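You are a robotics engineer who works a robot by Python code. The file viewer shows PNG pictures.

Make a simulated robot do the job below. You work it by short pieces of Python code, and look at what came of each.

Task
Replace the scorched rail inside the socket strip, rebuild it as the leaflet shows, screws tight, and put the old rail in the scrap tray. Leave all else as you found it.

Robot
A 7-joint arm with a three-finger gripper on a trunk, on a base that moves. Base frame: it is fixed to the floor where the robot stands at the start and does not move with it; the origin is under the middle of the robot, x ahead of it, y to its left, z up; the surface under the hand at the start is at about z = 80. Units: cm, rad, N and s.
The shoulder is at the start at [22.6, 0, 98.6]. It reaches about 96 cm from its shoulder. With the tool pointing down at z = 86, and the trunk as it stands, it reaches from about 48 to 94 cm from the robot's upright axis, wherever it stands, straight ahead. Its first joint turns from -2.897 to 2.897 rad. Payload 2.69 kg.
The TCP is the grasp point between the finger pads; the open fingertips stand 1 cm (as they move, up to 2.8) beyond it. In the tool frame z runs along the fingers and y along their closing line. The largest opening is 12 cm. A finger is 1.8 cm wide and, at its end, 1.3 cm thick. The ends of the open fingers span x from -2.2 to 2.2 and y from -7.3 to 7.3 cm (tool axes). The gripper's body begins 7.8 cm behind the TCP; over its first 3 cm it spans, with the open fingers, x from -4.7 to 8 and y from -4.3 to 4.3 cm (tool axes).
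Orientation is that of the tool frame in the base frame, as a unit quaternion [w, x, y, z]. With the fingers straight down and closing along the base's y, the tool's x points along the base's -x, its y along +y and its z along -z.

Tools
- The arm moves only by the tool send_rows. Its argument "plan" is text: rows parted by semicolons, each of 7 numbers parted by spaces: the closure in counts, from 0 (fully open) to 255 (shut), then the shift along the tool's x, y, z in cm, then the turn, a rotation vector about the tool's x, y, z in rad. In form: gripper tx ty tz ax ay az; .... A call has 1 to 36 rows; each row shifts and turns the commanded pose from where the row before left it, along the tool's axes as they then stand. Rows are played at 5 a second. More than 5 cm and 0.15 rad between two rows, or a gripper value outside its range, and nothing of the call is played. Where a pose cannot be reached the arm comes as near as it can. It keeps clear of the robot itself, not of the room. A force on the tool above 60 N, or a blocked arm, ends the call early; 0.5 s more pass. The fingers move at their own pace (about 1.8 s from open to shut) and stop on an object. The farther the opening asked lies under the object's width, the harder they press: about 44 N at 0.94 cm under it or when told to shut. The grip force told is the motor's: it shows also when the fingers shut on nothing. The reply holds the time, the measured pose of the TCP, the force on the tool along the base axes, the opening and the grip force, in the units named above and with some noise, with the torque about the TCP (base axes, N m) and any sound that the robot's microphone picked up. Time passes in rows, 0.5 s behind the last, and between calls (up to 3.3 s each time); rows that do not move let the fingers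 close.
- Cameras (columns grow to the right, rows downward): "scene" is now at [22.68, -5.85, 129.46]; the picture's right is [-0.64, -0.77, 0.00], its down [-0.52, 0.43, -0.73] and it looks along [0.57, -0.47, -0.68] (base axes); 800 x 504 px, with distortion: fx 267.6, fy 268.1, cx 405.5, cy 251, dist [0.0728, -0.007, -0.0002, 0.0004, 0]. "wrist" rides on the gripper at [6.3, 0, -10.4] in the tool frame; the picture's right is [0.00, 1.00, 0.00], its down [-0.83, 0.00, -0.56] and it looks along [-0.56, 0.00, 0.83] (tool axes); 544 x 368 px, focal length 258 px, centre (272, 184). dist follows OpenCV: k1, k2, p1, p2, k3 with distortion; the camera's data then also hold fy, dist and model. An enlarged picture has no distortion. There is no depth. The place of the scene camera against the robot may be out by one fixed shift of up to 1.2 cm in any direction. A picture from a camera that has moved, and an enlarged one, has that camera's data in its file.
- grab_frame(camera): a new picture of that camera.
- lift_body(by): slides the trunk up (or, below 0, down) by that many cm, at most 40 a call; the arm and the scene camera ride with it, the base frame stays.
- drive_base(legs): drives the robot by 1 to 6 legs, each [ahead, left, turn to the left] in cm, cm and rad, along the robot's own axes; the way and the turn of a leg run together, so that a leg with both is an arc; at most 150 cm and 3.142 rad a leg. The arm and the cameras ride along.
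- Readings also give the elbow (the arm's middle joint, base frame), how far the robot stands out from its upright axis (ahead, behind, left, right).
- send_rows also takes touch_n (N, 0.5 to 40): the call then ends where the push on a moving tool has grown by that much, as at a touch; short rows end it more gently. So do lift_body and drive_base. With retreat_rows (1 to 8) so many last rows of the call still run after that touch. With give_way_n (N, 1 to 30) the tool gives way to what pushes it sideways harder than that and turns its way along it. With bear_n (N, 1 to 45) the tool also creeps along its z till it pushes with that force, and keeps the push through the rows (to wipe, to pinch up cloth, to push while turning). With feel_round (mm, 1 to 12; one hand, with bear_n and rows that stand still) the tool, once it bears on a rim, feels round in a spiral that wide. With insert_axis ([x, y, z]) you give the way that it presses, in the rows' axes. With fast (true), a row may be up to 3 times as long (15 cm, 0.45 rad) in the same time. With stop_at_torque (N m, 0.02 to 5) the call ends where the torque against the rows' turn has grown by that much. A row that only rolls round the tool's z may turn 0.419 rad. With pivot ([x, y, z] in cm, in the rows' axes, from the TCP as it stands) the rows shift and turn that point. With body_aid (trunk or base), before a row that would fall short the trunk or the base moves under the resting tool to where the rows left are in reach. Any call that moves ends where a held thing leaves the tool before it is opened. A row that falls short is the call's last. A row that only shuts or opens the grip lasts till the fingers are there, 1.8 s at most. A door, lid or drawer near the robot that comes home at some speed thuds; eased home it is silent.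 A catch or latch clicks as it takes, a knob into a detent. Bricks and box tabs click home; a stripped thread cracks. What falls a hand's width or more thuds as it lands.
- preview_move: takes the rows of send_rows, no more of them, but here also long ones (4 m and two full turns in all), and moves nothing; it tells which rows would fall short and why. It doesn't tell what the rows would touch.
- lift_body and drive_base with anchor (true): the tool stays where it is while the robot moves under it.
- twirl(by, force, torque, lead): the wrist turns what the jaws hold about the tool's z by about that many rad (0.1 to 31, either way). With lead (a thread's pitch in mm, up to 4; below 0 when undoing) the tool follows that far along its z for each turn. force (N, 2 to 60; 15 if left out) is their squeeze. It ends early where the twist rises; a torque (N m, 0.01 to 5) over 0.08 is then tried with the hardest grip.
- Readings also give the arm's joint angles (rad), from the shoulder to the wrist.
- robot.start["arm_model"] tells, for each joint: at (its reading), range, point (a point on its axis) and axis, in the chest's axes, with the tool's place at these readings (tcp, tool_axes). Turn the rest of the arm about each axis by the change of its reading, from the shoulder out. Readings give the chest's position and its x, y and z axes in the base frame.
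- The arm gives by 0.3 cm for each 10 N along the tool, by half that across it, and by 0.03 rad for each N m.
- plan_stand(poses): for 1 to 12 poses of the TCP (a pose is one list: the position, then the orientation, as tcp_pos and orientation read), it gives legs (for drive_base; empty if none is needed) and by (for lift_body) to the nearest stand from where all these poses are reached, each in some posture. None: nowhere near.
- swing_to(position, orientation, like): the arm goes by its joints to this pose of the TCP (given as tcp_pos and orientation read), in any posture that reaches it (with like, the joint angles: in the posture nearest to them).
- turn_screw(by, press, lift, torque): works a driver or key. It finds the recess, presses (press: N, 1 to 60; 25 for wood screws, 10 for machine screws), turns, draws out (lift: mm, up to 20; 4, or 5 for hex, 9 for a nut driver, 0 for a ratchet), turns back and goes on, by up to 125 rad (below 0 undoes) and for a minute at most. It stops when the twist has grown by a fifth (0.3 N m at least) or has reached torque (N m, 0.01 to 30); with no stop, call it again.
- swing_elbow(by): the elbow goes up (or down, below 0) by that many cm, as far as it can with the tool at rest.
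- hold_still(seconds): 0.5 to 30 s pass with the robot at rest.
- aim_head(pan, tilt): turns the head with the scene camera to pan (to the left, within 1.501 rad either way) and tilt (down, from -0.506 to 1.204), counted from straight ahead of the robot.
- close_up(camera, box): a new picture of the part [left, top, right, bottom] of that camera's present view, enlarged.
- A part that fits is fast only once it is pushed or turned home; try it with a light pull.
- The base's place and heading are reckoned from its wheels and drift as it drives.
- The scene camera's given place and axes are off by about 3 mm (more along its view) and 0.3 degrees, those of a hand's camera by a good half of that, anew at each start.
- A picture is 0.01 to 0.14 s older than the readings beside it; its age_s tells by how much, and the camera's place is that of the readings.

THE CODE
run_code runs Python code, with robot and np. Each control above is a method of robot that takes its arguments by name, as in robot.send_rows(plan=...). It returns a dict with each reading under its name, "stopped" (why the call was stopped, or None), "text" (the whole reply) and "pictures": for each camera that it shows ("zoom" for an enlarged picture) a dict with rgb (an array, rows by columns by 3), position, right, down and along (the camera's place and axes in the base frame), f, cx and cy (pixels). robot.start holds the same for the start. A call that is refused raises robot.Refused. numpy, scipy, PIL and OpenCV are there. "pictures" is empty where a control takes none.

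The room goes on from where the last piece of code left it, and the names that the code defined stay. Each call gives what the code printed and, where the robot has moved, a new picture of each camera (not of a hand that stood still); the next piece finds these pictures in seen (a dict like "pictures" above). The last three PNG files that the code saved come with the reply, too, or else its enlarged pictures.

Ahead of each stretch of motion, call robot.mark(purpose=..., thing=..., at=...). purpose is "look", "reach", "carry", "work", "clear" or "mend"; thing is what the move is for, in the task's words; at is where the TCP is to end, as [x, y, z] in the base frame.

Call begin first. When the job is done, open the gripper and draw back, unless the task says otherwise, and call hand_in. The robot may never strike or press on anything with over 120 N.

Request:
begin()

```text
The code runs in /workdir/runs/start0.
time_s: 0.0
tcp_pos: [65.63, 2.52, 93.01]
orientation: [0.001, 0.0, 1.0, 0.001]
wrist_force: [-0.3, 0.2, -0.1]
torque: [0.01, 0.01, 0.05]
gripper_width: 12.02
grip_force: 0.1
joint angles: [-1.021, 1.682, 1.164, 1.934, 1.311, 1.904, 2.161]
elbow: [43.95, 28.77, 103.87]
trunk travel left (down, up): [-56.3, 5.1]
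robot x, y, heading: [-0.29, -0.41, 0.0]
stands out: [70.6, 30.6, 35.7, 30.6]
chest position: [12.61, -0.01, 98.58]
chest axes: [[1.0, 0.0, 0.0], [0.0, 1.0, 0.0], [0.0, 0.0, 1.0]]
head pan, tilt: [-0.691, 0.747]
at 0 s; pictures: scene, wrist
```

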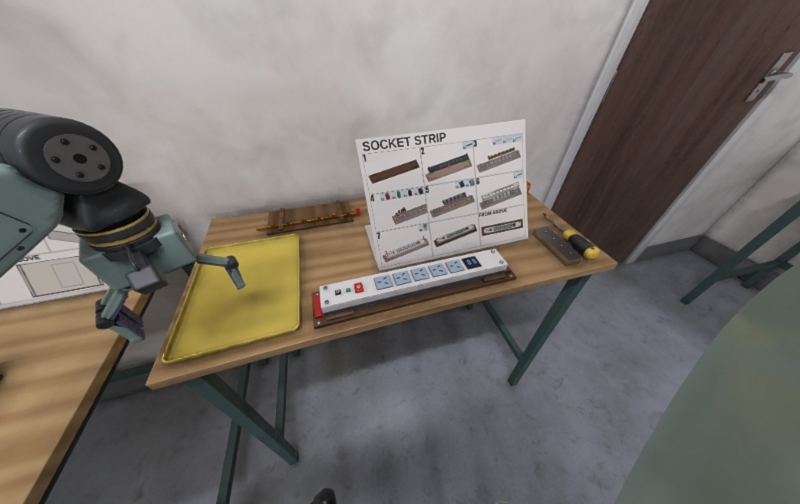

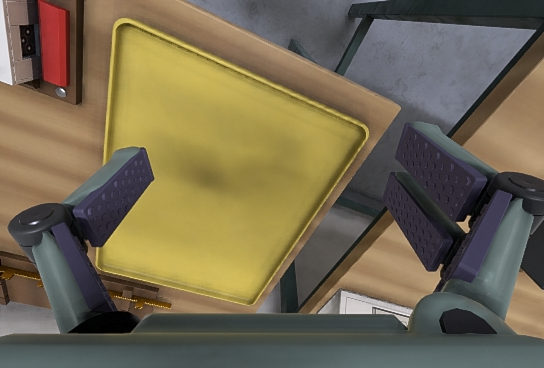

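```python
import numpy as np, json
from PIL import Image
print({k:(v if k not in('pictures','text') else None) for k,v in robot.start.items()})
for k,p in robot.start['pictures'].items():
    print(k,{a:b for a,b in p.items() if a!='rgb'})
r=robot.close_up(camera='scene',box=[345,110,545,280])
print(r['text'])
z=r['pictures']['zoom']; print(z['rgb'].shape,{a:b for a,b in z.items() if a!='rgb'})
Image.fromarray(z['rgb']).save('a.png')
r=robot.close_up(camera='scene',box=[300,230,530,340])
Image.fromarray(r['pictures']['zoom']['rgb']).save('b.png')
r=robot.close_up(camera='scene',box=[500,170,630,280])
Image.fromarray(r['pictures']['zoom']['rgb']).save('c.png')
```

```text
{'stopped': None, 'text': None, 'time_s': 0.0, 'tcp_pos': [65.63, 2.52, 93.01], 'orientation': [0.001, 0.0, 1.0, 0.001], 'wrist_force': [-0.3, 0.2, -0.1], 'torque': [0.01, 0.01, 0.05], 'gripper_width': 12.02, 'grip_force': 0.1, 'joint angles': [-1.021, 1.682, 1.164, 1.934, 1.311, 1.904, 2.161], 'elbow': [43.95, 28.77, 103.87], 'trunk travel left (down, up)': [-56.3, 5.1], 'robot x, y, heading': [-0.29, -0.41, 0.0], 'stands out': [70.6, 30.6, 35.7, 30.6], 'chest position': [12.61, -0.01, 98.58], 'chest axes': [[1.0, 0.0, 0.0], [0.0, 1.0, 0.0], [0.0, 0.0, 1.0]], 'head pan, tilt': [-0.691, 0.747], 'pictures': None, 'arm_model': {'at': [-1.02049, 1.68215, 1.16483, 1.93417, 1.31022, 1.90415, 2.16089], 'range': [[-2.86234, 2.86234], [-1.15192, 2.16421], [-2.56563, 2.56563], [0.03491, 2.56563], [-2.86234, 2.86234], [-2.00713, 2.00713], [-3.00197, 3.00197]], 'point': [[10.0, 0.0, 10.0], [10.0, 0.0, 0.0], [15.61, 9.15, 1.2], [31.39, 28.67, 5.39], [40.11, 21.77, 10.02], [52.99, 2.55, 18.03], [52.99, 2.55, 11.03]], 'axis': [[0.0, 0.0, -1.0], [0.8524, -0.5229, 0.0], [0.5197, 0.8471, 0.1112], [0.39, -0.1194, -0.9131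], [0.5258, -0.7851, 0.3272], [0.8309, 0.5564, 0.0], [0.0, -0.0001, -1.0]], 'slides': [False, False, False, False, False, False, False], 'tcp': [52.99, 2.55, -5.51], 'tool_axes': [[-1.0, 0.0, 0.0], [0.0, 1.0, -0.0001], [0.0, -0.0001, -1.0]]}}
scene {'position': array([ 22.68,  -5.85, 129.46]), 'right': array([-0.6368, -0.7711,  0.    ]), 'down': array([-0.5236,  0.4324, -0.7341]), 'along': array([ 0.566 , -0.4674, -0.679 ]), 'f': 267.6, 'cx': 405.5, 'cy': 251.0, 'fy': 268.1, 'dist': array([ 0.0728, -0.007 , -0.0002,  0.0004,  0.    ]), 'model': 'radial', 'age_s': 0.051}
wrist {'position': array([ 59.17,   2.53, 103.4 ]), 'right': array([-4.7e-03,  1.0e+00, -6.0e-04]), 'down': array([0.8316, 0.0043, 0.5554]), 'along': array([ 0.5554,  0.0021, -0.8316]), 'f': 257.5, 'cx': 272.0, 'cy': 184.0, 'age_s': 0.023}
3.03 times; it has an f, cx and cy of its own
(506, 800, 3) {'position': array([ 22.68,  -5.85, 129.46]), 'right': array([-0.6368, -0.7711,  0.    ]), 'down': array([-0.5236,  0.4324, -0.7341]), 'along': array([ 0.566 , -0.4674, -0.679 ]), 'f': 811.2, 'cx': 283.9, 'cy': 417.9, 'age_s': 0.051}
at 0 s; pictures: a.png, b.png, c.png
```

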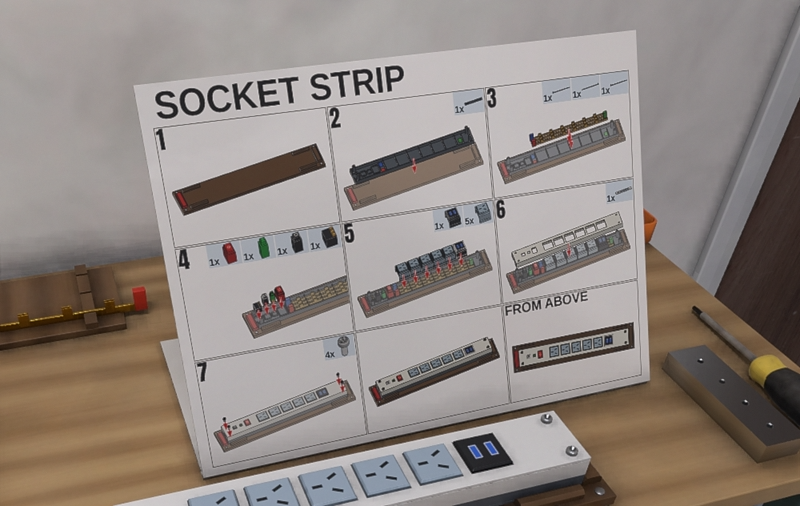

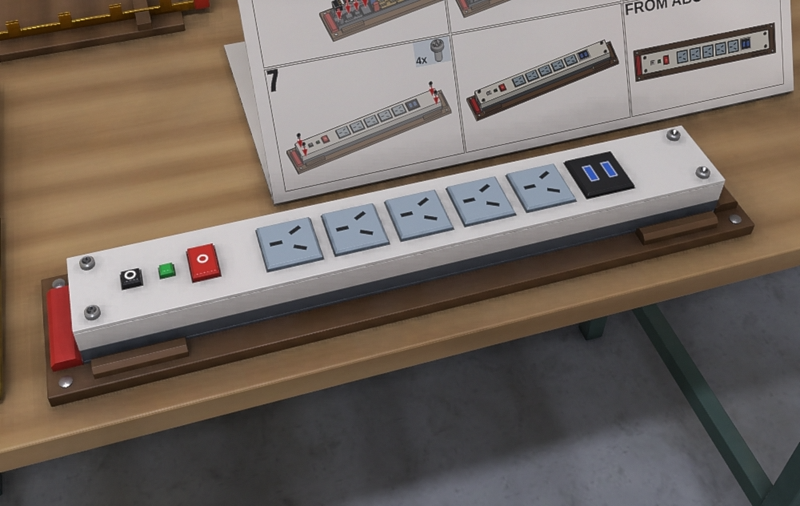

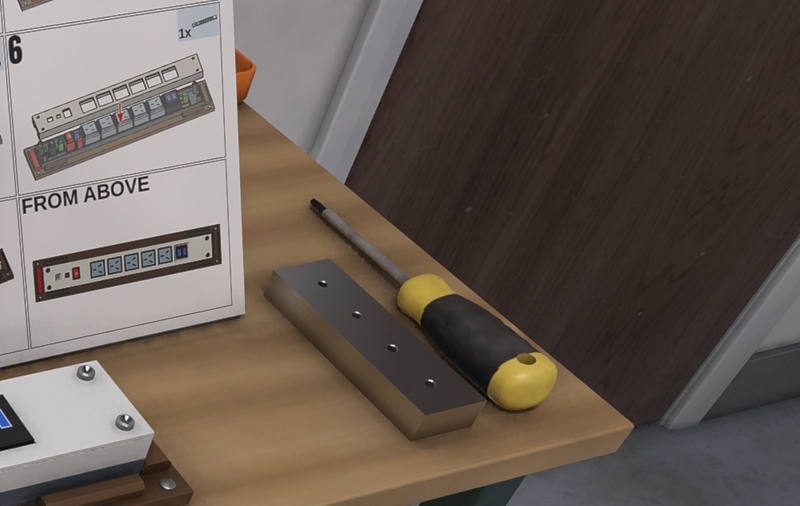

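```python
def zoom(box,name,cam='scene'):
    r=robot.close_up(camera=cam,box=box)
    z=r['pictures']['zoom']
    Image.fromarray(z['rgb']).save(name)
    print(name,r['text'][:60])
    return z
zoom([415,130,535,195],'a.png')
zoom([360,170,490,235],'b.png')
zoom([245,180,375,250],'c.png')
```

```text
a.png 6.80 times; it has an f, cx and cy of its own
b.png 6.19 times; it has an f, cx and cy of its own
c.png 6.33 times; it has an f, cx and cy of its own
at 0 s; pictures: a.png, b.png, c.png
```

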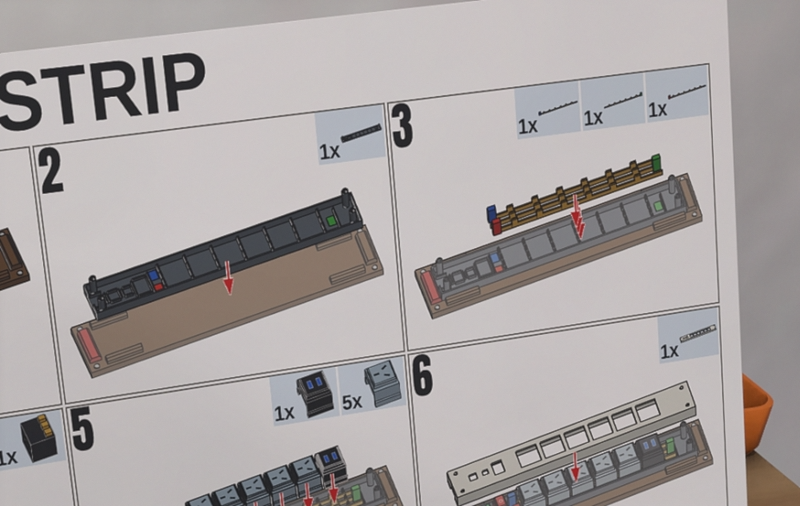

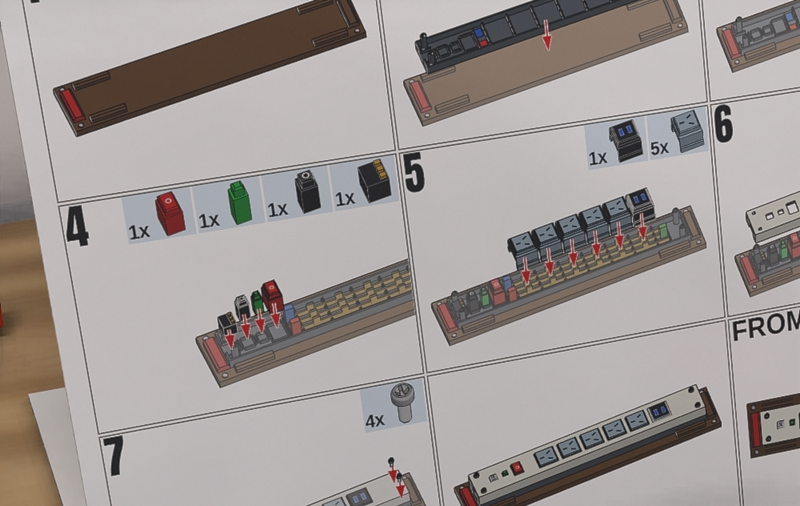

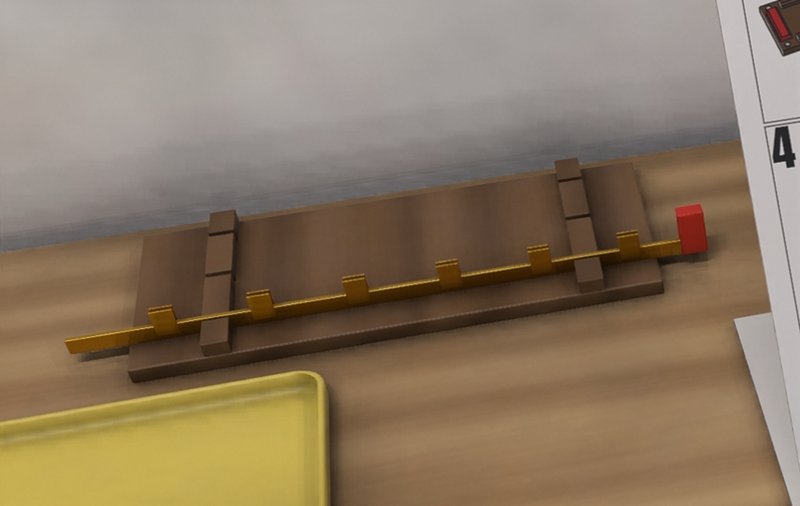

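```python
import cv2
from scipy.spatial.transform import Rotation as R
np.set_printoptions(precision=3,suppress=True,linewidth=160)
def ray(p,u,v):
    if 'dist' in p and p.get('dist') is not None:
        K=np.array([[p['f'],0,p['cx']],[0,p.get('fy',p['f']),p['cy']],[0,0,1.]])
        x,y=cv2.undistortPoints(np.array([[[u,v]]],float),K,np.array(p['dist'],float))[0,0]
    else:
        x=(u-p['cx'])/p['f']; y=(v-p['cy'])/p.get('fy',p['f'])
    d=np.array(p['right'])*x+np.array(p['down'])*y+np.array(p['along'])
    return np.array(p['position'],float),d/np.linalg.norm(d)
def bp(p,u,v,z):
    o,d=ray(p,u,v); return o+d*(z-o[2])/d[2]
def proj(p,X):
    X=np.array(X,float)-p['position']
    x=X@p['right']/(X@p['along']); y=X@p['down']/(X@p['along'])
    if p.get('dist') is not None:
        k1,k2,p1,p2,k3=p['dist']; r2=x*x+y*y; c=1+k1*r2+k2*r2*r2+k3*r2**3
        x,y=x*c+2*p1*x*y+p2*(r2+2*x*x), y*c+p1*(r2+2*y*y)+2*p2*x*y
    return np.array([x*p['f']+p['cx'],y*p.get('fy',p['f'])+p['cy']])
def tri(obs):
    A=np.zeros((3,3));b=np.zeros(3)
    for p,u,v in obs:
        o,d=ray(p,u,v);M=np.eye(3)-np.outer(d,d);A+=M;b+=M@o
    X=np.linalg.solve(A,b)
    return X,[np.round(proj(p,X)-[u,v],1) for p,u,v in obs]
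S0=robot.start['pictures']['scene'];W0=robot.start['pictures']['wrist']
for n,(u,v,z) in dict(tab_fl=(146,385,80),tab_fr=(617,263,80),tab_bl=(212,218,80),tray_fl=(163,361,81),tray_fr=(300,328,81),tray_br=(299,235,81),tray_bl=(201,250,81),
   s1=(325,288,84),s2=(326,302,84),s3=(494,251,84),s4=(502,262,84),block1=(541,231,82),block2=(571,260,82),tip=(545,213,81),handle=(594,253,81.5),rail_l=(257,230,82),rail_r=(358,212,82),leaf_l=(380,272,80),leaf_r=(528,239,80),orange=(530,188,83)).items():
    print(n,bp(S0,u,v,z))
print(tri([(S0,146,385),(W0,401,106)]))
zoom([480,150,580,215],'a.png')
zoom([0,200,200,330],'b.png')
zoom([0,0,200,140],'c.png','wrist')
```

```text
tab_fl [66.174 15.228 80.   ]
tab_fr [ 26.841 -77.839  80.   ]
tab_bl [112.417  -4.145  80.   ]
tray_fl [68.359 12.302 81.   ]
tray_fr [59.036 -8.357 81.   ]
tray_br [ 87.293 -20.283  81.   ]
tray_bl [96.991  1.282 81.   ]
s1 [ 62.592 -16.223  84.   ]
s2 [ 59.096 -14.672  84.   ]
s3 [ 46.587 -54.077  84.   ]
s4 [ 43.027 -52.359  84.   ]
block1 [ 44.522 -72.827  82.   ]
block2 [ 33.824 -67.812  82.   ]
tip [ 49.    -83.221  81.   ]
handle [ 31.65  -75.227  81.5  ]
rail_l [ 95.263 -12.047  82.   ]
rail_r [ 85.216 -38.479  82.   ]
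leaf_l [ 62.013 -30.038  80.   ]
leaf_r [ 45.773 -69.65   80.   ]
orange [ 58.776 -89.616  83.   ]
(array([66.515, 15.052, 79.361]), [array([ 3.5, -0.8]), array([4.6, 1.2])])
a.png 7.85 times; it has an f, cx and cy of its own
b.png 4.06 times; it has an f, cx and cy of its own
c.png 2.63 times; it has an f, cx and cy of its own
at 0 s; pictures: a.png, b.png, c.png
```

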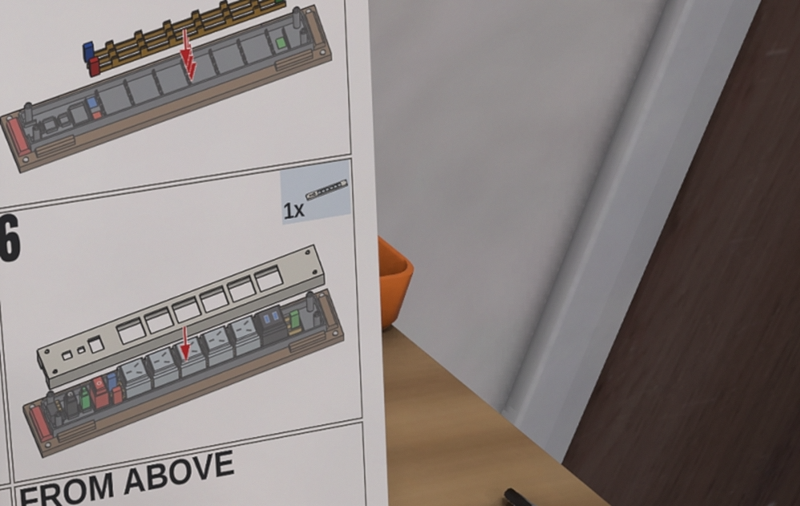

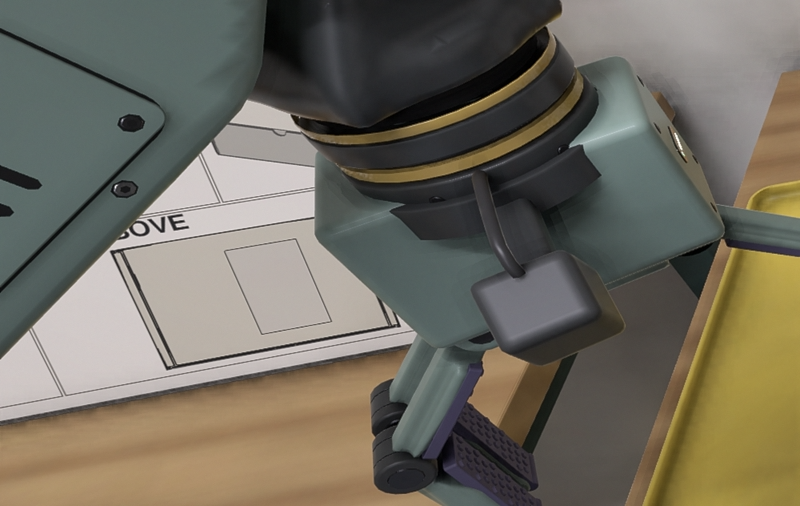

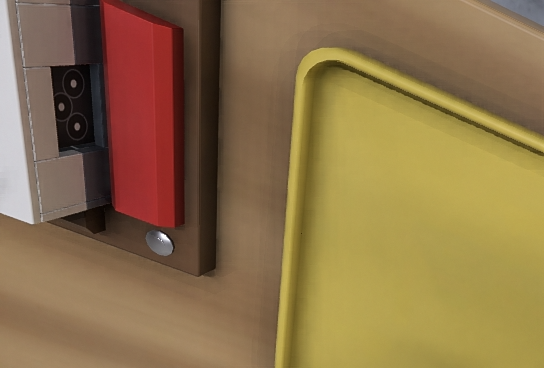

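```python
zA=zoom([345,110,545,280],'a.png'); zB=zoom([300,230,530,340],'b.png'); zC=zoom([500,170,630,280],'c.png')
a=bp(S0,146,385,80);b=bp(zC,634,426,80)
t=(a-b)/np.linalg.norm(a-b); n=np.array([t[1],-t[0],0]); print(t,n,np.arctan2(n[1],n[0]),np.linalg.norm(a-b))
def T(X): return np.array([X@n,X@t,X[2]])
print('front',T(a),T(b))
bl=T(bp(zA,205,477,80));br=T(bp(zA,650,381,80));print('leaf',bl,br)
for (u,v),q in (((135,85),bl),((636,31),br)):
    o,d=ray(zA,u,v); s=(q[1]-o@t)/(d@t); print('top',T(o+s*d))
print('back foot',T(bp(zA,160,342,80)))
for nm,(p,u,v,z) in dict(tip=(zC,312,202,80.5),hend=(zC,530,385,81.6),neck=(zC,410,285,81.2),h1=(zC,322,283,82),h2=(zC,357,314,82),h3=(zC,392,348,82),h4=(zC,430,382,82),
  blk_a=(zC,273,270,82),blk_b=(zC,330,259,82),blk_c=(zC,486,402,82),blk_d=(zC,424,415,82),blk_d0=(zC,413,440,80),
  s1=(zB,87,262,84.3),s2=(zB,92,312,84.3),s3=(zB,673,134,84.3),s4=(zB,703,172,84.3),jig_fl=(zB,50,405,80),jig_fr=(zB,752,233,80),lid_fl=(zB,73,331,84),lid_bl=(zB,67,258,84),lid_br=(zB,686,125,84),lid_fr=(zB,724,179,84)).items():
    print(nm,T(bp(p,u,v,z)))
```

```text
a.png 3.03 times; it has an f, cx and cy of its own
b.png 3.53 times; it has an f, cx and cy of its own
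c.png 4.67 times; it has an f, cx and cy of its own
[0.39  0.921 0.   ] [ 0.921 -0.39   0.   ] -0.40065775390435343 101.20104779309493
front [54.994 39.831 80.   ] [ 54.994 -61.37   80.   ]
leaf [69.341 -3.448 80.   ] [ 69.451 -46.413  80.   ]
top [ 85.524  -3.448 106.434]
top [ 84.966 -46.413 106.621]
back foot [88.645 -3.137 80.   ]
tip [ 77.902 -57.359  80.5  ]
hend [ 58.188 -56.359  81.6  ]
neck [ 67.891 -56.621  81.2  ]
h1 [ 68.833 -50.651  82.   ]
h2 [ 65.768 -50.744  82.   ]
h3 [ 62.655 -50.656  82.   ]
h4 [ 59.676 -50.731  82.   ]
blk_a [ 70.773 -48.593  82.   ]
blk_b [ 70.709 -52.659  82.   ]
blk_c [ 57.479 -52.531  82.   ]
blk_d [ 57.606 -48.585  82.   ]
blk_d0 [ 57.602 -48.824  80.   ]
s1 [63.805  9.371 84.3  ]
s2 [59.882  9.377 84.3  ]
s3 [ 63.839 -31.108  84.3  ]
s4 [ 59.892 -31.11   84.3  ]
jig_fl [57.249 12.847 80.   ]
jig_fr [ 57.14 -34.46  80.  ]
lid_fl [59.068 10.578 84.   ]
lid_bl [64.756 10.577 84.   ]
lid_br [ 64.69  -32.718  84.   ]
lid_fr [ 59.142 -32.34   84.   ]
at 0 s; pictures: a.png, b.png, c.png
```

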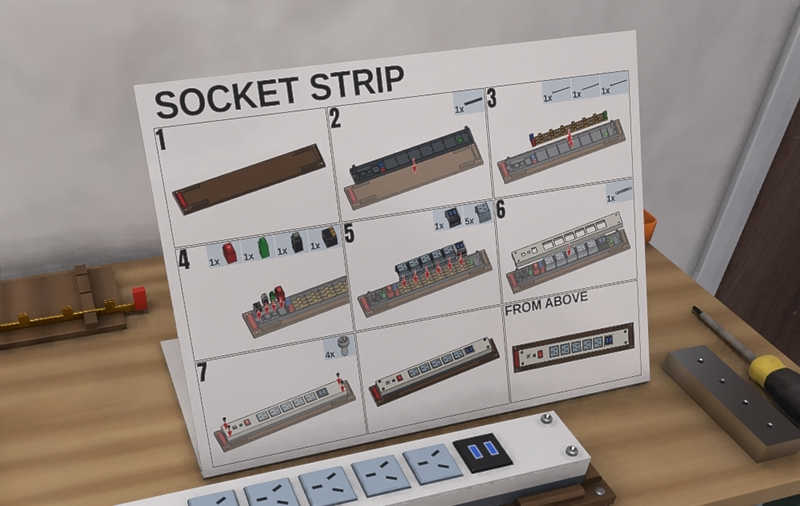

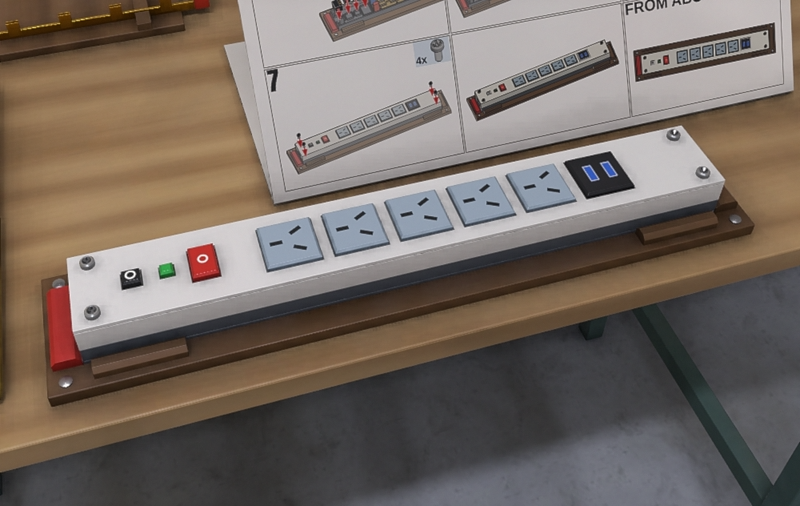

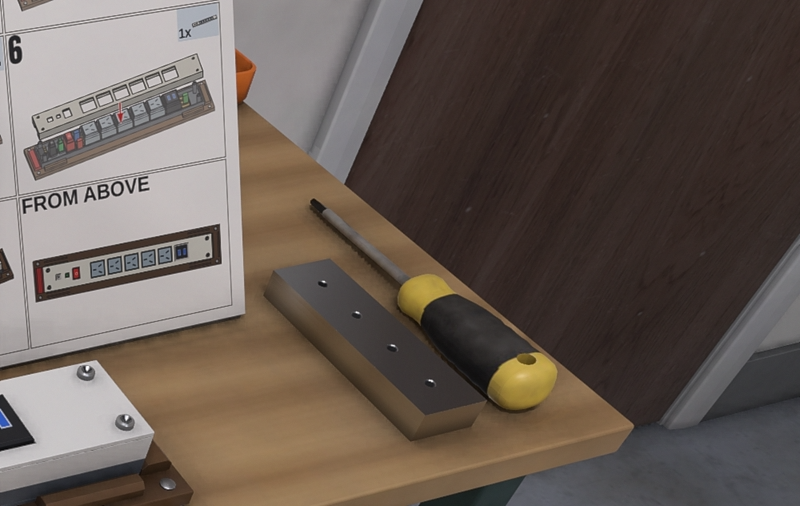

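```python
from scipy.optimize import least_squares
AM=robot.start['arm_model']
q0=np.array(AM['at']);QR=np.array(AM['range']);AP=np.array(AM['point']);AX=np.array(AM['axis']);AX=AX/np.linalg.norm(AX,axis=1)[:,None]
print(np.array(AM['tool_axes']))
def fk(q,allp=False):
    Rm=np.eye(3);p=np.zeros(3);pts=[]
    for i in range(7):
        Ri=R.from_rotvec(AX[i]*(q[i]-q0[i])).as_matrix()
        pts.append(Rm@AP[i]+p)
        p=Rm@(AP[i]-Ri@AP[i])+p; Rm=Rm@Ri
    tcp=Rm@np.array(AM['tcp'])+p; Rt=Rm@np.array(AM['tool_axes']).T
    return (tcp,Rt,pts) if allp else (tcp,Rt)
def ik(p,Rt,qs,w=0.02,margin=0.05):
    def f(q):
        a,b=fk(q); return np.r_[(a-p)/10,R.from_matrix(b@Rt.T).as_rotvec()*2,w*(q-qs)]
    lo=QR[:,0]+margin;hi=QR[:,1]-margin
    s=least_squares(f,np.clip(qs,lo+1e-3,hi-1e-3),bounds=(lo,hi))
    a,b=fk(s.x); return s.x,np.linalg.norm(a-p),np.linalg.norm(R.from_matrix(b@Rt.T).as_rotvec())
def Rdown(yaw): # tool down; yaw 0 = camera towards robot (table frame n,t,z)
    return R.from_rotvec([0,0,yaw]).as_matrix()@np.diag([-1.,1,-1])
Rh_up=np.array([[0,0,1],[0,-1,0],[1,0,0]],float).T   # x up, z along n
print(np.linalg.det(Rh_up))
poses=dict(sd_pre=((46,-56.4,82),Rh_up),sd=((58,-56.4,82),Rh_up),
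 scrR=((60,-31,102),Rdown(0)),scrL=((60,9.4,102),Rdown(0)),scrRlo=((60,-31,86),Rdown(0)),blk=((60,-50.7,84),Rdown(0)),
 modA=((62,-4,85),Rdown(np.pi/2)),modB=((62,-24,85),Rdown(np.pi/2)),modA2=((62,-4,85),Rdown(-np.pi/2)),modB2=((62,-24,85),Rdown(-np.pi/2)),
 modHi=((62,-14,98),Rdown(np.pi/2)),modHi2=((62,-14,98),Rdown(-np.pi/2)),
 rail=((93,12,84),Rdown(np.pi/2)),rail2=((93,12,84),Rdown(-np.pi/2)),railhi=((93,12,94),Rdown(-np.pi/2)),tray=((72,30,84),Rdown(0)),org=((96,-45,90),Rdown(np.pi/2)))
for n0,t0 in ((0,-12),(4,-12),(7,-14)):
  print('stand',n0,t0)
  for k,(p,Rt) in poses.items():
    pc=np.array(p)-[n0+12.9,t0,98.6]
    q,e,ea=ik(pc,Rt,q0)
    print(' ',k,q.round(2),round(e,2),round(ea,3),(fk(q,True)[2][3]+[n0+12.9,t0,98.6]).round(0))
```

```text
[[-1.  0.  0.]
 [ 0.  1. -0.]
 [ 0. -0. -1.]]
1.0
stand 0 -12
  sd_pre [-1.63  0.2   2.52  2.34  2.81  0.51  0.22] 8.64 1.068 [25. -7. 63.]
  sd [-0.84 -0.72  1.79  1.86  1.93 -0.77  2.1 ] 0.0 0.0 [  9. -32.  72.]
  scrR [-0.55  1.97  1.14  1.83  1.06  1.85  1.71] 0.0 0.0 [ 52.   2. 114.]
  scrL [-1.47  1.87  1.08  1.79  1.15  1.96  2.67] 0.0 0.0 [ 29.  21. 111.]
  scrRlo [-0.56  1.67  1.33  2.06  1.37  1.73  1.62] 0.0 0.0 [ 55.   4. 103.]
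  blk [-0.01  1.65  1.41  1.64  1.49  1.72  1.51] 0.0 0.0 [ 59. -15. 102.]
  modA [-1.27  1.67  1.35  2.13  1.37  1.71  0.69] 0.0 0.0 [ 37.  21. 103.]
  modB [-0.78  1.78  1.42  2.1   1.31  1.6   0.24] 0.0 0.0 [ 50.  10. 107.]
  modA2 [-1.07  1.58  1.29  2.36  1.53  1.96  2.95] 7.09 0.558 [ 43.  18. 100.]
  modB2 [-0.64  1.49  1.23  2.19  1.51  1.96  2.95] 3.04 0.25 [54.  7. 97.]
  modHi [-1.11  2.09  1.24  1.98  0.97  1.63  0.59] 0.0 0.0 [ 40.  14. 117.]
  modHi2 [-0.89  1.71  0.99  2.16  1.22  1.96  2.95] 5.4 0.405 [ 48.  14. 105.]
  rail [-0.43  1.68  1.47  0.2   1.65  1.64  1.8 ] 0.96 0.056 [ 57.  -0. 103.]
  rail2 [-0.89  2.11  2.52  1.26  2.81 -0.63  2.44] 2.74 0.791 [ 45.  12. 115.]
  railhi [-0.84  2.11  2.52  0.95  2.81 -1.05  2.25] 2.06 0.841 [ 46.  11. 115.]
  tray [-1.35  1.7   1.51  1.35  1.57  1.61  2.95] 2.26 0.226 [ 34.  22. 104.]
  org [0.32 1.75 1.51 0.2  1.62 1.54 1.05] 3.89 0.228 [ 55. -27. 105.]
stand 4 -12
  sd_pre [-0.46 -0.66  1.79  1.9   2.07 -1.11  2.01] 0.0 0.0 [  8. -25.  71.]
  sd [-0.73 -0.69  1.78  1.89  1.96 -0.85  2.08] 0.0 0.0 [ 12. -30.  71.]
  scrR [-0.59  2.    1.1   1.93  0.98  1.81  1.63] 0.0 0.0 [ 55.   3. 115.]
  scrL [-1.58  1.86  1.03  1.9   1.1   1.96  2.65] 0.0 0.0 [ 30.  22. 110.]
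  scrRlo [-0.58  1.69  1.32  2.18  1.33  1.71  1.51] 0.0 0.0 [ 59.   5. 104.]
  blk [-0.01  1.65  1.41  1.74  1.46  1.71  1.39] 0.0 0.0 [ 63. -15. 102.]
  modA [-1.36  1.69  1.33  2.25  1.33  1.68  0.66] 0.0 0.0 [ 38.  22. 104.]
  modB [-0.83  1.84  1.41  2.22  1.26  1.53  0.16] 0.0 0.0 [ 53.  11. 109.]
  modA2 [-1.11  1.58  1.26  2.46  1.47  1.96  2.95] 6.74 0.498 [ 46.  19. 100.]
  modB2 [-0.67  1.47  1.21  2.28  1.46  1.96  2.95] 2.18 0.172 [57.  8. 96.]
  modHi [-1.21  2.11  1.17  2.1   0.91  1.6   0.56] 0.0 0.0 [ 41.  15. 118.]
  modHi2 [-0.92  1.71  0.94  2.24  1.13  1.96  2.95] 4.79 0.334 [ 51.  14. 105.]
  rail [-0.65  1.66  1.44  0.6   1.63  1.72  1.62] 0.01 0.0 [ 58.   7. 102.]
  rail2 [-0.93  2.11  2.52  1.28  2.81 -0.71  2.44] 2.18 0.777 [ 48.  13. 115.]
  railhi [-0.87  2.11  2.52  0.94  2.81 -1.17  2.23] 1.28 0.836 [ 49.  11. 115.]
  tray [-1.44  1.68  1.48  1.46  1.57  1.64  2.95] 2.03 0.205 [ 35.  23. 103.]
  org [0.35 1.76 1.49 0.2  1.63 1.63 1.03] 2.39 0.141 [ 59. -27. 106.]
stand 7 -14
  sd_pre [-1.59  0.3   2.52  2.52  2.81  0.71  0.06] 10.29 1.156 [32. -6. 63.]
  sd [-0.59 -0.66  1.72  1.97  1.95 -0.9   2.09] 0.0 0.0 [ 13. -29.  71.]
  scrR [-0.69  2.02  1.04  2.04  0.92  1.78  1.6 ] 0.0 0.0 [ 56.   4. 116.]
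  scrL [-1.69  1.85  1.01  1.93  1.07  1.96  2.71] 0.0 0.0 [ 29.  20. 110.]
  scrRlo [-0.65  1.71  1.29  2.29  1.29  1.69  1.47] 0.0 0.0 [ 60.   5. 104.]
  blk [-0.06  1.66  1.41  1.88  1.43  1.7   1.31] 0.0 0.0 [ 66. -15. 103.]
  modA [-1.48  1.68  1.3   2.33  1.31  1.69  0.69] 0.0 0.0 [ 37.  21. 103.]
  modB [-0.92  1.89  1.39  2.33  1.22  1.49  0.15] 0.0 0.0 [ 53.  11. 110.]
  modA2 [-1.18  1.59  1.25  2.52  1.42  1.96  2.95] 6.97 0.5 [ 47.  18. 101.]
  modB2 [-0.74  1.46  1.19  2.37  1.41  1.96  2.95] 1.87 0.14 [59.  8. 96.]
  modHi [-1.34  2.11  1.1   2.18  0.87  1.59  0.59] 0.0 0.0 [ 40.  14. 119.]
  modHi2 [-0.99  1.7   0.89  2.32  1.07  1.96  2.95] 4.9 0.316 [ 52.  14. 105.]
  rail [-0.8   1.65  1.42  0.82  1.62  1.73  1.55] 0.0 0.0 [ 57.   9. 102.]
  rail2 [-0.98  2.11  2.52  1.29  2.81 -0.76  2.47] 2.37 0.772 [ 50.  12. 115.]
  railhi [-0.92  2.11  2.52  0.94  2.81 -1.23  2.25] 1.33 0.837 [ 51.  10. 115.]
  tray [-1.52  1.69  1.48  1.51  1.57  1.63  2.95] 2.28 0.233 [ 35.  21. 103.]
  org [0.34 1.77 1.48 0.2  1.63 1.73 1.03] 0.93 0.054 [ 62. -29. 106.]
at 0 s; pictures: none, as the robot has not moved
```

```python
from scipy.spatial.transform import Slerp
n0,t0=5,-12
ch=np.array([n0+12.9,t0,98.6])
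rng=np.random.default_rng(0)
for nm,pp in (('pre',(48,-56.4,82.3)),('in',(59,-56.4,82.3))):
  sols=[]
  for i in range(60):
    qs=rng.uniform(QR[:,0],QR[:,1])
    q,e,ea=ik(np.array(pp)-ch,Rh_up,qs,w=0.002)
    if e<0.1 and ea<0.01: sols.append(np.r_[q,fk(q,True)[2][3]+ch])
  sols=np.array(sols); print(nm); print(sols[np.argsort(-sols[:,-1])].round(2)[:30])
```

```text
pre
[[  2.18   2.02  -2.52   1.91  -2.03  -1.12   0.39  10.28 -40.76 111.67]
 [  2.3    1.93  -2.37   1.91  -2.16  -1.     0.47   6.73 -39.46 108.9 ]
 [  2.42   1.79  -2.2    1.91  -2.38  -0.86   0.62   2.95 -37.54 104.44]
 [  2.53   1.63  -2.05   1.91   0.47   0.75  -2.3    0.28 -35.36  99.06]
 [  2.67   1.23  -1.77   1.91  -0.32   0.72  -1.66  -0.48 -30.43  85.8 ]
 [ -0.45  -1.1    1.46   1.91   2.61  -0.77   1.65   0.71 -29.11  81.97]
 [ -0.45  -1.1    1.46   1.91   2.61  -0.77   1.65   0.71 -29.11  81.97]
 [ -0.45  -1.1    1.46   1.91   2.61  -0.77   1.65   0.71 -29.11  81.97]
 [ -0.45  -1.1    1.46   1.91  -0.53   0.77  -1.49   0.71 -29.11  81.97]
 [ -0.45  -1.1    1.46   1.91   2.6   -0.77   1.65   0.76 -29.08  81.86]
 [ -0.45  -1.08   1.47   1.91  -0.56   0.78  -1.47   0.95 -28.92  81.4 ]
 [ -0.44  -0.99   1.53   1.91   2.44  -0.83   1.78   2.27 -28.05  78.75]
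 [ -0.44  -0.87   1.62   1.91   2.28  -0.92   1.89   4.43 -27.04  75.55]
 [  2.7    0.84  -1.5    1.91   2.25  -0.94   1.91   5.   -26.83  74.84]
 [  2.69   0.82  -1.49   1.91  -0.91   0.95  -1.22   5.42 -26.69  74.36]
 [  2.69   0.77  -1.45   1.91  -0.97   1.    -1.18   6.57 -26.32  73.14]
 [ -0.47  -0.71   1.75   1.91  -1.03   1.05  -1.14   8.04 -25.94  71.77]
 [ -0.59  -0.49   2.02   1.91  -1.24   1.26  -1.04  14.49 -24.9   67.58]
 [ -0.6   -0.48   2.03   1.91   1.89  -1.27   2.11  14.79 -24.87  67.44]
 [ -0.62  -0.47   2.05   1.91   1.88  -1.28   2.11  15.17 -24.83  67.27]
 [  0.81   0.44   1.03   1.91   1.38  -1.96   2.15  37.4  -26.38  66.8 ]
 [  0.81   0.44   1.03   1.91   1.38  -1.96   2.15  37.4  -26.38  66.8 ]
 [  0.81   0.44   1.03   1.91   1.38  -1.96   2.15  37.4  -26.38  66.8 ]
 [  0.81   0.44   1.03   1.91   1.38  -1.96   2.15  37.4  -26.38  66.8 ]
 [ -2.33  -0.44  -2.12   1.91   1.38  -1.96   2.15  37.4  -26.38  66.8 ]
 [  0.81   0.44   1.02   1.91  -1.76   1.96  -0.99  37.39 -26.38  66.79]
 [  0.81   0.44   1.02   1.91  -1.76   1.96  -0.99  37.39 -26.38  66.79]
 [ -0.69  -0.42   2.17   1.91   1.83  -1.34   2.13  17.17 -24.7   66.47]
 [  2.39   0.39  -0.89   1.91   1.8   -1.38   2.14  18.38 -24.64  66.07]
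 [  2.36   0.37  -0.85   1.91   1.79  -1.4    2.14  18.93 -24.63  65.91]]
in
[[  1.93   2.02  -2.52   1.89  -1.77  -1.04   0.28  17.94 -44.28 111.53]
 [  1.93   2.02  -2.52   1.89  -1.77  -1.04   0.28  17.93 -44.28 111.53]
 [  1.93   2.02  -2.52   1.89   1.37   1.04  -2.86  17.93 -44.28 111.53]
 [  2.14   1.83  -2.24   1.89   1.11   0.78  -2.75  11.09 -43.26 105.59]
 [  2.34   1.48  -1.93   1.89   0.41   0.5   -2.26   5.43 -39.97  93.98]
 [  2.35   1.44  -1.91   1.89  -2.81  -0.49   0.95   5.23 -39.61  92.91]
 [  2.35   1.44  -1.91   1.89   0.32   0.49  -2.19   5.22 -39.58  92.84]
 [  2.35   1.44  -1.91   1.89   0.32   0.49  -2.18   5.2  -39.55  92.74]
 [  2.4    1.29  -1.8    1.89  -0.1    0.47  -1.84   4.93 -37.8   87.85]
 [  2.43   1.1   -1.68   1.89  -0.57   0.53  -1.47   5.94 -35.49  82.03]
 [ -0.71  -1.1    1.47   1.89   2.57  -0.53   1.68   5.95 -35.48  82.  ]
 [ -0.71  -1.1    1.47   1.89  -0.57   0.53  -1.47   5.95 -35.48  82.  ]
 [ -0.71  -1.1    1.47   1.89  -0.57   0.53  -1.47   5.95 -35.48  82.  ]
 [ -0.7   -1.05   1.5    1.89  -0.67   0.56  -1.39   6.45 -34.86  80.55]
 [  2.44   1.04  -1.63   1.89  -0.69   0.57  -1.37   6.59 -34.71  80.19]
 [ -0.7   -1.03   1.51   1.89  -0.71   0.57  -1.36   6.68 -34.61  79.97]
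 [ -0.7   -0.99   1.55   1.89  -0.79   0.61  -1.3    7.29 -34.01  78.62]
 [ -0.7   -0.98   1.55   1.89  -0.8    0.61  -1.29   7.34 -33.96  78.51]
 [ -0.7   -0.87   1.63   1.89   2.16  -0.7    1.97   9.13 -32.55  75.49]
 [ -0.71  -0.83   1.67   1.89   2.11  -0.73   2.     9.88 -32.05  74.48]
 [ -0.72  -0.75   1.74   1.89   2.01  -0.8    2.06  11.58 -31.04  72.54]
 [ -0.73  -0.72   1.76   1.89   1.99  -0.82   2.07  12.05 -30.79  72.06]
 [ -0.75  -0.66   1.82   1.89   1.92  -0.88   2.1   13.48 -30.07  70.78]
 [  0.41   0.66   1.32   1.89   1.04  -1.96   2.01  47.38 -24.27  70.7 ]
 [ -2.73  -0.66  -1.82   1.89   1.04  -1.96   2.01  47.38 -24.27  70.7 ]
 [ -2.73  -0.66  -1.82   1.89  -2.1    1.96  -1.14  47.37 -24.28  70.69]
 [ -0.77  -0.62   1.87   1.89  -1.27   0.93  -1.02  14.74 -29.51  69.81]
 [ -0.78  -0.61   1.88   1.89  -1.28   0.94  -1.02  15.   -29.4   69.63]
 [ -0.81  -0.55   1.95   1.89   1.81  -0.99   2.14  16.47 -28.79  68.67]
 [  2.32   0.53  -1.16   1.89  -1.35   1.01  -1.    17.03 -28.58  68.34]]
at 0 s; pictures: none, as the robot has not moved
```

```python
def path_ik(wps,ch,qs,nstep=8,margin=0.1):
    out=[];q=qs.copy()
    for (pa,Ra),(pb,Rb) in zip(wps[:-1],wps[1:]):
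        sl=Slerp([0,1],R.from_matrix([Ra,Rb]))
        for s in np.linspace(0,1,nstep+1)[1:]:
            p=np.array(pa)*(1-s)+np.array(pb)*s
            q,e,ea=ik(p-ch,sl(s).as_matrix(),q,w=0.03,margin=margin)
            q,e,ea=ik(p-ch,sl(s).as_matrix(),q,w=0.003,margin=margin)
            out.append(np.r_[q,fk(q,True)[2][3]+ch,e,ea])
    return np.array(out)
for n0,t0,dz in ((-5,-30,0),(-10,-30,0),(-10,-38,0),(-15,-35,0),(-15,-45,0),(-10,-45,0)):
    ch=np.array([n0+12.9,t0,98.6+dz])
    wps=[((n0+65.9,t0+2.9,93),Rdown(0)),((56,-45,98),Rdown(np.pi/2)),((54,-54,92),R.from_rotvec([0,-0.6,0]).as_matrix()@Rdown(np.pi*0.9)),((49,-56.4,83),Rh_up),((59,-56.4,82),Rh_up)]
    o=path_ik(wps,ch,q0)
    print(n0,t0,dz,'maxerr',o[:,-2:].max(0)); print(o[[7,15,23,31]].round(2))
```

```text
-5 -30 0 maxerr [4.309 0.308]
[[ -0.74   2.06   1.26   1.93   1.     1.66   0.28  43.27 -11.51 116.56   0.     0.  ]
 [ -0.47   2.06   1.36   2.31   1.64   1.57  -1.58  47.4  -18.78 116.28   0.     0.  ]
 [  0.22   2.06   2.24   2.47   2.42   1.91  -2.68  49.28 -39.72 113.74   4.31   0.31]
 [  0.23   2.06   2.44   2.31   2.58   1.91  -2.7   49.51 -39.68 113.28   1.57   0.1 ]]
-10 -30 0 maxerr [2.596 0.226]
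[[ -0.67   2.04   1.33   1.77   1.06   1.69   0.38  39.95 -13.12 115.68   0.     0.  ]
 [ -0.49   2.06   1.42   2.2    1.68   1.5   -1.46  42.27 -18.16 116.08   0.     0.  ]
 [  0.12   2.06   2.27   2.44   2.58   1.91  -2.61  45.1  -36.71 113.65   2.6    0.23]
 [  0.19   2.04   2.47   2.22   2.66   1.91  -2.66  45.15 -38.58 112.56   0.17   0.02]]
-10 -38 0 maxerr [5.846 0.207]
[[ -0.87   2.     1.27   1.84   1.07   1.72   0.5   36.25 -15.49 114.62   0.     0.  ]
 [ -0.78   2.06   1.34   2.34   1.67   1.42  -1.36  37.51 -18.3  116.34   0.     0.  ]
 [  0.03   2.06   2.35   2.47   2.6    1.91  -2.67  45.68 -41.61 113.47   5.85   0.21]
 [ -0.     2.06   2.47   2.36   2.76   1.91  -2.67  45.92 -40.11 113.23   0.62   0.07]]
-15 -35 0 maxerr [1.523 0.143]
[[ -0.7    1.98   1.34   1.64   1.14   1.75   0.54  35.15 -16.53 113.6    0.     0.  ]
 [ -0.66   2.06   1.44   2.16   1.7    1.39  -1.3   35.02 -18.57 116.02   0.     0.  ]
 [ -0.04   2.06   2.33   2.46   2.76   1.91  -2.58  40.84 -36.11 113.52   1.52   0.14]
 [  0.03   2.06   2.47   2.21   2.76   1.81  -2.62  40.92 -38.19 113.02   0.37   0.05]]
-15 -45 0 maxerr [4.86  0.192]
[[ -0.91   1.93   1.29   1.68   1.17   1.79   0.71  30.91 -20.66 112.26   0.     0.  ]
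 [ -0.98   2.01   1.35   2.28   1.7    1.32  -1.12  28.69 -20.02 114.49   0.     0.  ]
 [ -0.16   2.06   2.42   2.47   2.76   1.91  -2.65  40.83 -42.21 113.32   4.86   0.17]
 [ -0.14   2.06   2.47   2.3    2.76   1.86  -2.64  40.9  -42.66 113.23   1.37   0.18]]
-10 -45 0 maxerr [8.633 0.317]
[[ -1.03   1.96   1.24   1.86   1.1    1.76   0.63  32.75 -18.55 113.27   0.     0.  ]
 [ -1.06   2.06   1.28   2.42   1.65   1.31  -1.22  31.22 -19.46 116.51   0.     0.  ]
 [ -0.03   2.06   2.47   2.47   2.64   1.91  -2.75  45.96 -46.23 113.23   8.63   0.22]
 [ -0.14   2.06   2.46   2.42   2.76   1.91  -2.68  45.9  -42.65 113.24   1.7    0.17]]
at 0 s; pictures: none, as the robot has not moved
```

```python
def ik_el(p,Rt,qs,q3,margin=0.05):
    def f(q):
        a,b=fk(q); return np.r_[(a-p)/10,R.from_matrix(b@Rt.T).as_rotvec()*2,0.3*(q[2]-q3)]
    s=least_squares(f,qs); a,b=fk(s.x); return s.x,np.linalg.norm(a-p)
for n0,t0 in ((-0.1,-0.5),(2,0),(2,-4),(4,-6)):
    ch=np.array([n0+12.9,t0,98.6])
    print('stand',n0,t0)
    for k in ('rail','blk','modA','modB','scrL','scrR'):
        p,Rt=poses[k]
        if k=='blk': p=(69,-50.7,84)
        q,e,ea=ik(np.array(p)-ch,Rt,q0); print('  ',k,q.round(2),round(e,2))
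    for q3 in (0.3,0.7,1.0,1.3,1.9,2.2,2.45):
        q,e=ik_el(np.array([52.5,-56.4,81.6])-ch,Rh_up,np.array([0.9,1.4,q3,1.2,1.5,-1.7,1.0]),q3)
        print('  ',q.round(2),round(e,2),(fk(q,True)[2][3]+ch).round(0))
```

```text
stand -0.1 -0.5
   rail [-0.39  1.67  1.46  0.43  1.63  1.71  1.53] 0.01
   blk [0.41 1.66 1.45 0.82 1.59 1.72 1.9 ] 0.01
   modA [-1.01  1.75  1.38  2.15  1.32  1.63  0.41] 0.0
   modB [-0.45  1.78  1.45  1.93  1.34  1.61  0.07] 0.0
   scrL [-1.28  1.85  1.02  1.92  1.08  1.96  2.32] 0.0
   scrR [-0.21  1.98  1.24  1.6   1.14  1.86  1.61] 0.0
   [ 1.26  0.57  0.3   1.44  1.4  -1.58  1.99] 0.0 [ 29. -22.  70.]
   [ 1.    0.65  0.7   1.44  1.2  -1.74  1.94] 0.0 [ 34. -22.  72.]
   [ 0.84  0.77  1.    1.44  1.01 -1.88  1.87] 0.0 [ 38. -22.  74.]
   [ 0.73  0.96  1.3   1.44  0.72 -2.04  1.73] 0.0 [ 43. -23.  79.]
   [ 0.75  1.47  1.9   1.44 -0.18 -2.18  1.15] 0.0 [ 47. -27.  94.]
   [ 0.87  1.7   2.2   1.44 -0.63 -2.07  0.87] 0.0 [ 44. -30. 101.]
   [ 1.01  1.84  2.45  1.44 -0.92 -1.94  0.72] 0.0 [ 40. -32. 106.]
stand 2 0
   rail [-0.54  1.65  1.43  0.74  1.62  1.73  1.37] 0.0
   blk [0.4  1.66 1.45 0.91 1.58 1.72 1.83] 0.01
   modA [-1.03  1.77  1.38  2.21  1.29  1.6   0.37] 0.0
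   modB [-0.45  1.8   1.46  1.98  1.31  1.58  0.02] 0.0
   scrL [-1.31  1.85  0.98  1.99  1.04  1.96  2.28] 0.0
   scrR [-0.21  1.99  1.24  1.65  1.1   1.84  1.56] 0.0
   [ 1.3   0.58  0.3   1.43  1.41 -1.62  1.98] 0.0 [ 30. -22.  70.]
   [ 1.04  0.66  0.7   1.43  1.21 -1.78  1.94] 0.0 [ 35. -22.  72.]
   [ 0.89  0.78  1.    1.43  1.01 -1.92  1.87] 0.0 [ 39. -23.  74.]
   [ 0.78  0.96  1.3   1.43  0.72 -2.07  1.73] 0.0 [ 44. -24.  79.]
   [ 0.8   1.47  1.9   1.43 -0.2  -2.2   1.14] 0.0 [ 48. -28.  94.]
   [ 0.91  1.7   2.2   1.43 -0.66 -2.1   0.87] 0.0 [ 45. -30. 101.]
   [ 1.05  1.84  2.45  1.43 -0.95 -1.96  0.72] 0.0 [ 41. -32. 105.]
stand 2 -4
   rail [-0.55  1.66  1.44  0.65  1.62  1.72  1.48] 0.01
   blk [0.26 1.65 1.44 1.11 1.56 1.73 1.76] 0.0
   modA [-1.14  1.74  1.36  2.22  1.31  1.63  0.46] 0.0
   modB [-0.57  1.82  1.44  2.05  1.3   1.57  0.07] 0.0
   scrL [-1.4   1.85  1.    1.95  1.07  1.96  2.41] 0.0
   scrR [-0.33  2.    1.2   1.74  1.07  1.83  1.58] 0.0
   [ 1.27  0.47  0.3   1.6   1.44 -1.6   2.05] 0.0 [ 30. -23.  68.]
   [ 0.99  0.55  0.7   1.6   1.28 -1.76  2.02] 0.0 [ 35. -23.  69.]
   [ 0.81  0.67  1.    1.6   1.11 -1.9   1.96] 0.0 [ 39. -23.  71.]
   [ 0.68  0.86  1.3   1.6   0.85 -2.08  1.83] 0.0 [ 44. -24.  76.]
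   [ 0.7   1.46  1.9   1.6  -0.17 -2.29  1.13] 0.0 [ 50. -30.  93.]
   [ 0.84  1.73  2.2   1.6  -0.68 -2.16  0.79] 0.0 [ 47. -33. 102.]
   [ 0.99  1.89  2.45  1.6  -0.98 -2.    0.62] 0.0 [ 42. -35. 107.]
stand 4 -6
   rail [-0.66  1.65  1.42  0.8   1.62  1.73  1.43] 0.0
   blk [0.18 1.65 1.43 1.28 1.54 1.73 1.68] 0.0
   modA [-1.23  1.74  1.35  2.28  1.29  1.63  0.49] 0.0
   modB [-0.64  1.85  1.44  2.14  1.26  1.53  0.06] 0.0
   scrL [-1.48  1.85  0.99  1.98  1.05  1.96  2.46] 0.0
   scrR [-0.41  2.02  1.17  1.83  1.02  1.8   1.56] 0.0
   [ 1.3   0.42  0.3   1.68  1.47 -1.63  2.08] 0.0 [ 31. -23.  67.]
   [ 1.    0.49  0.7   1.68  1.33 -1.78  2.06] 0.0 [ 35. -23.  68.]
   [ 0.81  0.6   1.    1.68  1.18 -1.92  2.01] 0.0 [ 40. -24.  70.]
   [ 0.67  0.8   1.3   1.68  0.94 -2.11  1.89] 0.0 [ 46. -25.  74.]
   [ 0.69  1.45  1.9   1.68 -0.17 -2.37  1.12] 0.0 [ 52. -31.  93.]
   [ 0.84  1.74  2.2   1.68 -0.73 -2.22  0.73] 0.0 [ 49. -35. 103.]
   [ 1.    1.91  2.45  1.68 -1.03 -2.04  0.55] 0.0 [ 44. -37. 108.]
at 0 s; pictures: none, as the robot has not moved
```

```python
def best_margin(p,Rt,ch,qs):
    best=(-9,None)
    q=qs.copy()
    for q3 in np.arange(1.5,2.6,0.1):
        q,e=ik_el(np.array(p)-ch,Rt,q,q3)
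        if e>0.05: continue
        m=np.minimum(q-QR[:,0],QR[:,1]-q).min()
        if m>best[0]: best=(m,q.copy())
    return best
for dz in (0,4):
 for n0 in (-18,-12,-6,0,3):
  row=[]
  for t0 in (-30,-22,-14,-7,0,7):
    ch=np.array([n0+12.9,t0,98.6+dz])
    m,q=best_margin((52.5,-56.4,81.6),Rh_up,ch,np.array([0.5,1.5,1.5,1.6,2.9,1.9,-2.2]))
    sh=np.array([n0+22.9,t0])
    row.append('%5.2f(r%2.0f s%2.0f b%2.0f)'%(m,np.linalg.norm(sh-[93,12]),np.linalg.norm(sh-[64,9.4]),np.linalg.norm(sh-[69,-50.7])))
  print(dz,n0,' '.join(row))
```

```text
0 -18  0.07(r98 s71 b67)  0.12(r94 s67 b70)  0.17(r92 s64 b74)  0.22(r90 s61 b78)  0.26(r89 s60 b82)  0.27(r88 s59 b86)
0 -12 -1.28(r92 s66 b62)  0.06(r89 s62 b65)  0.07(r86 s58 b69)  0.15(r84 s56 b73)  0.19(r83 s54 b77)  0.27(r82 s53 b82)
0 -6 -0.14(r87 s61 b56) -0.03(r83 s57 b59)  0.05(r80 s53 b64)  0.07(r78 s50 b68)  0.13(r77 s48 b73)  0.22(r76 s47 b78)
0 0 -0.21(r82 s57 b51) -0.10(r78 s52 b54) -0.02(r75 s47 b59)  0.04(r73 s44 b64)  0.07(r71 s42 b69)  0.16(r70 s41 b74)
0 3 -0.22(r79 s55 b48) -0.12(r75 s49 b52) -0.05(r72 s45 b57)  0.00(r70 s41 b61)  0.07(r68 s39 b67)  0.12(r67 s38 b72)
4 -18  0.06(r98 s71 b67)  0.09(r94 s67 b70)  0.17(r92 s64 b74)  0.17(r90 s61 b78)  0.21(r89 s60 b82)  0.26(r88 s59 b86)
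4 -12 -1.26(r92 s66 b62)  0.01(r89 s62 b65)  0.07(r86 s58 b69)  0.13(r84 s56 b73)  0.20(r83 s54 b77)  0.27(r82 s53 b82)
4 -6 -1.23(r87 s61 b56) -1.67(r83 s57 b59)  0.01(r80 s53 b64)  0.07(r78 s50 b68)  0.13(r77 s48 b73)  0.24(r76 s47 b78)
4 0 -0.31(r82 s57 b51) -1.62(r78 s52 b54) -0.06(r75 s47 b59)  0.02(r73 s44 b64)  0.07(r71 s42 b69)  0.17(r70 s41 b74)
4 3 -1.25(r79 s55 b48) -1.57(r75 s49 b52) -0.09(r72 s45 b57) -0.02(r70 s41 b61)  0.06(r68 s39 b67)  0.13(r67 s38 b72)
at 0 s; pictures: none, as the robot has not moved
```

```python
LOG=[]
def keep(r):
    global last
    last=r; LOG.append({k:v for k,v in r.items() if k!='pictures'}); return r
th=-0.40; d=np.array([3.4,2.4]); c,s=np.cos(-th/2),np.sin(-th/2)
v=np.array([[c,-s],[s,c]])@d/np.sinc(th/2/np.pi)
robot.mark(purpose='reach',thing='screwdriver',at=[64.9,-21.1,93.0])
r=keep(robot.drive_base(legs=[[float(v[0]),float(v[1]),th]])); print(r['text'])
r=keep(robot.aim_head(pan=-0.3,tilt=0.8)); print(r['text'])
```

```text
time_s: 1.8
tcp_pos: [65.1, -19.54, 93.02]
orientation: [0.0, 0.189, 0.982, 0.0]
wrist_force: [-0.6, 0.4, 0.0]
torque: [0.01, 0.06, 0.0]
gripper_width: 12.02
grip_force: 0.0
joint angles: [-1.021, 1.682, 1.166, 1.934, 1.311, 1.904, 2.161]
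elbow: [54.71, 12.84, 103.79]
trunk travel left (down, up): [-56.3, 5.1]
robot x, y, heading: [3.29, 2.64, -0.382]
stands out: [70.6, 30.6, 35.7, 30.6]
chest position: [15.06, -2.15, 98.56]
chest axes: [[0.9281, -0.3722, -0.0002], [0.3722, 0.9281, 0.0], [0.0002, -0.0001, 1.0]]
head pan, tilt: [-0.689, 0.747]
time_s: 3.0
tcp_pos: [65.09, -19.56, 93.04]
orientation: [0.0, 0.19, 0.982, 0.0]
wrist_force: [0.0, -0.3, 0.5]
torque: [0.01, 0.01, 0.0]
gripper_width: 12.02
grip_force: 0.0
joint angles: [-1.021, 1.682, 1.164, 1.934, 1.311, 1.904, 2.161]
elbow: [54.83, 12.46, 103.83]
trunk travel left (down, up): [-56.3, 5.1]
robot x, y, heading: [3.3, 2.65, -0.382]
stands out: [70.6, 30.6, 35.7, 30.6]
chest position: [15.07, -2.15, 98.56]
chest axes: [[0.928, -0.3727, 0.0], [0.3727, 0.928, 0.0], [0.0, 0.0, 1.0]]
head pan, tilt: [-0.302, 0.798]
at 3 s; pictures: scene, wrist
```

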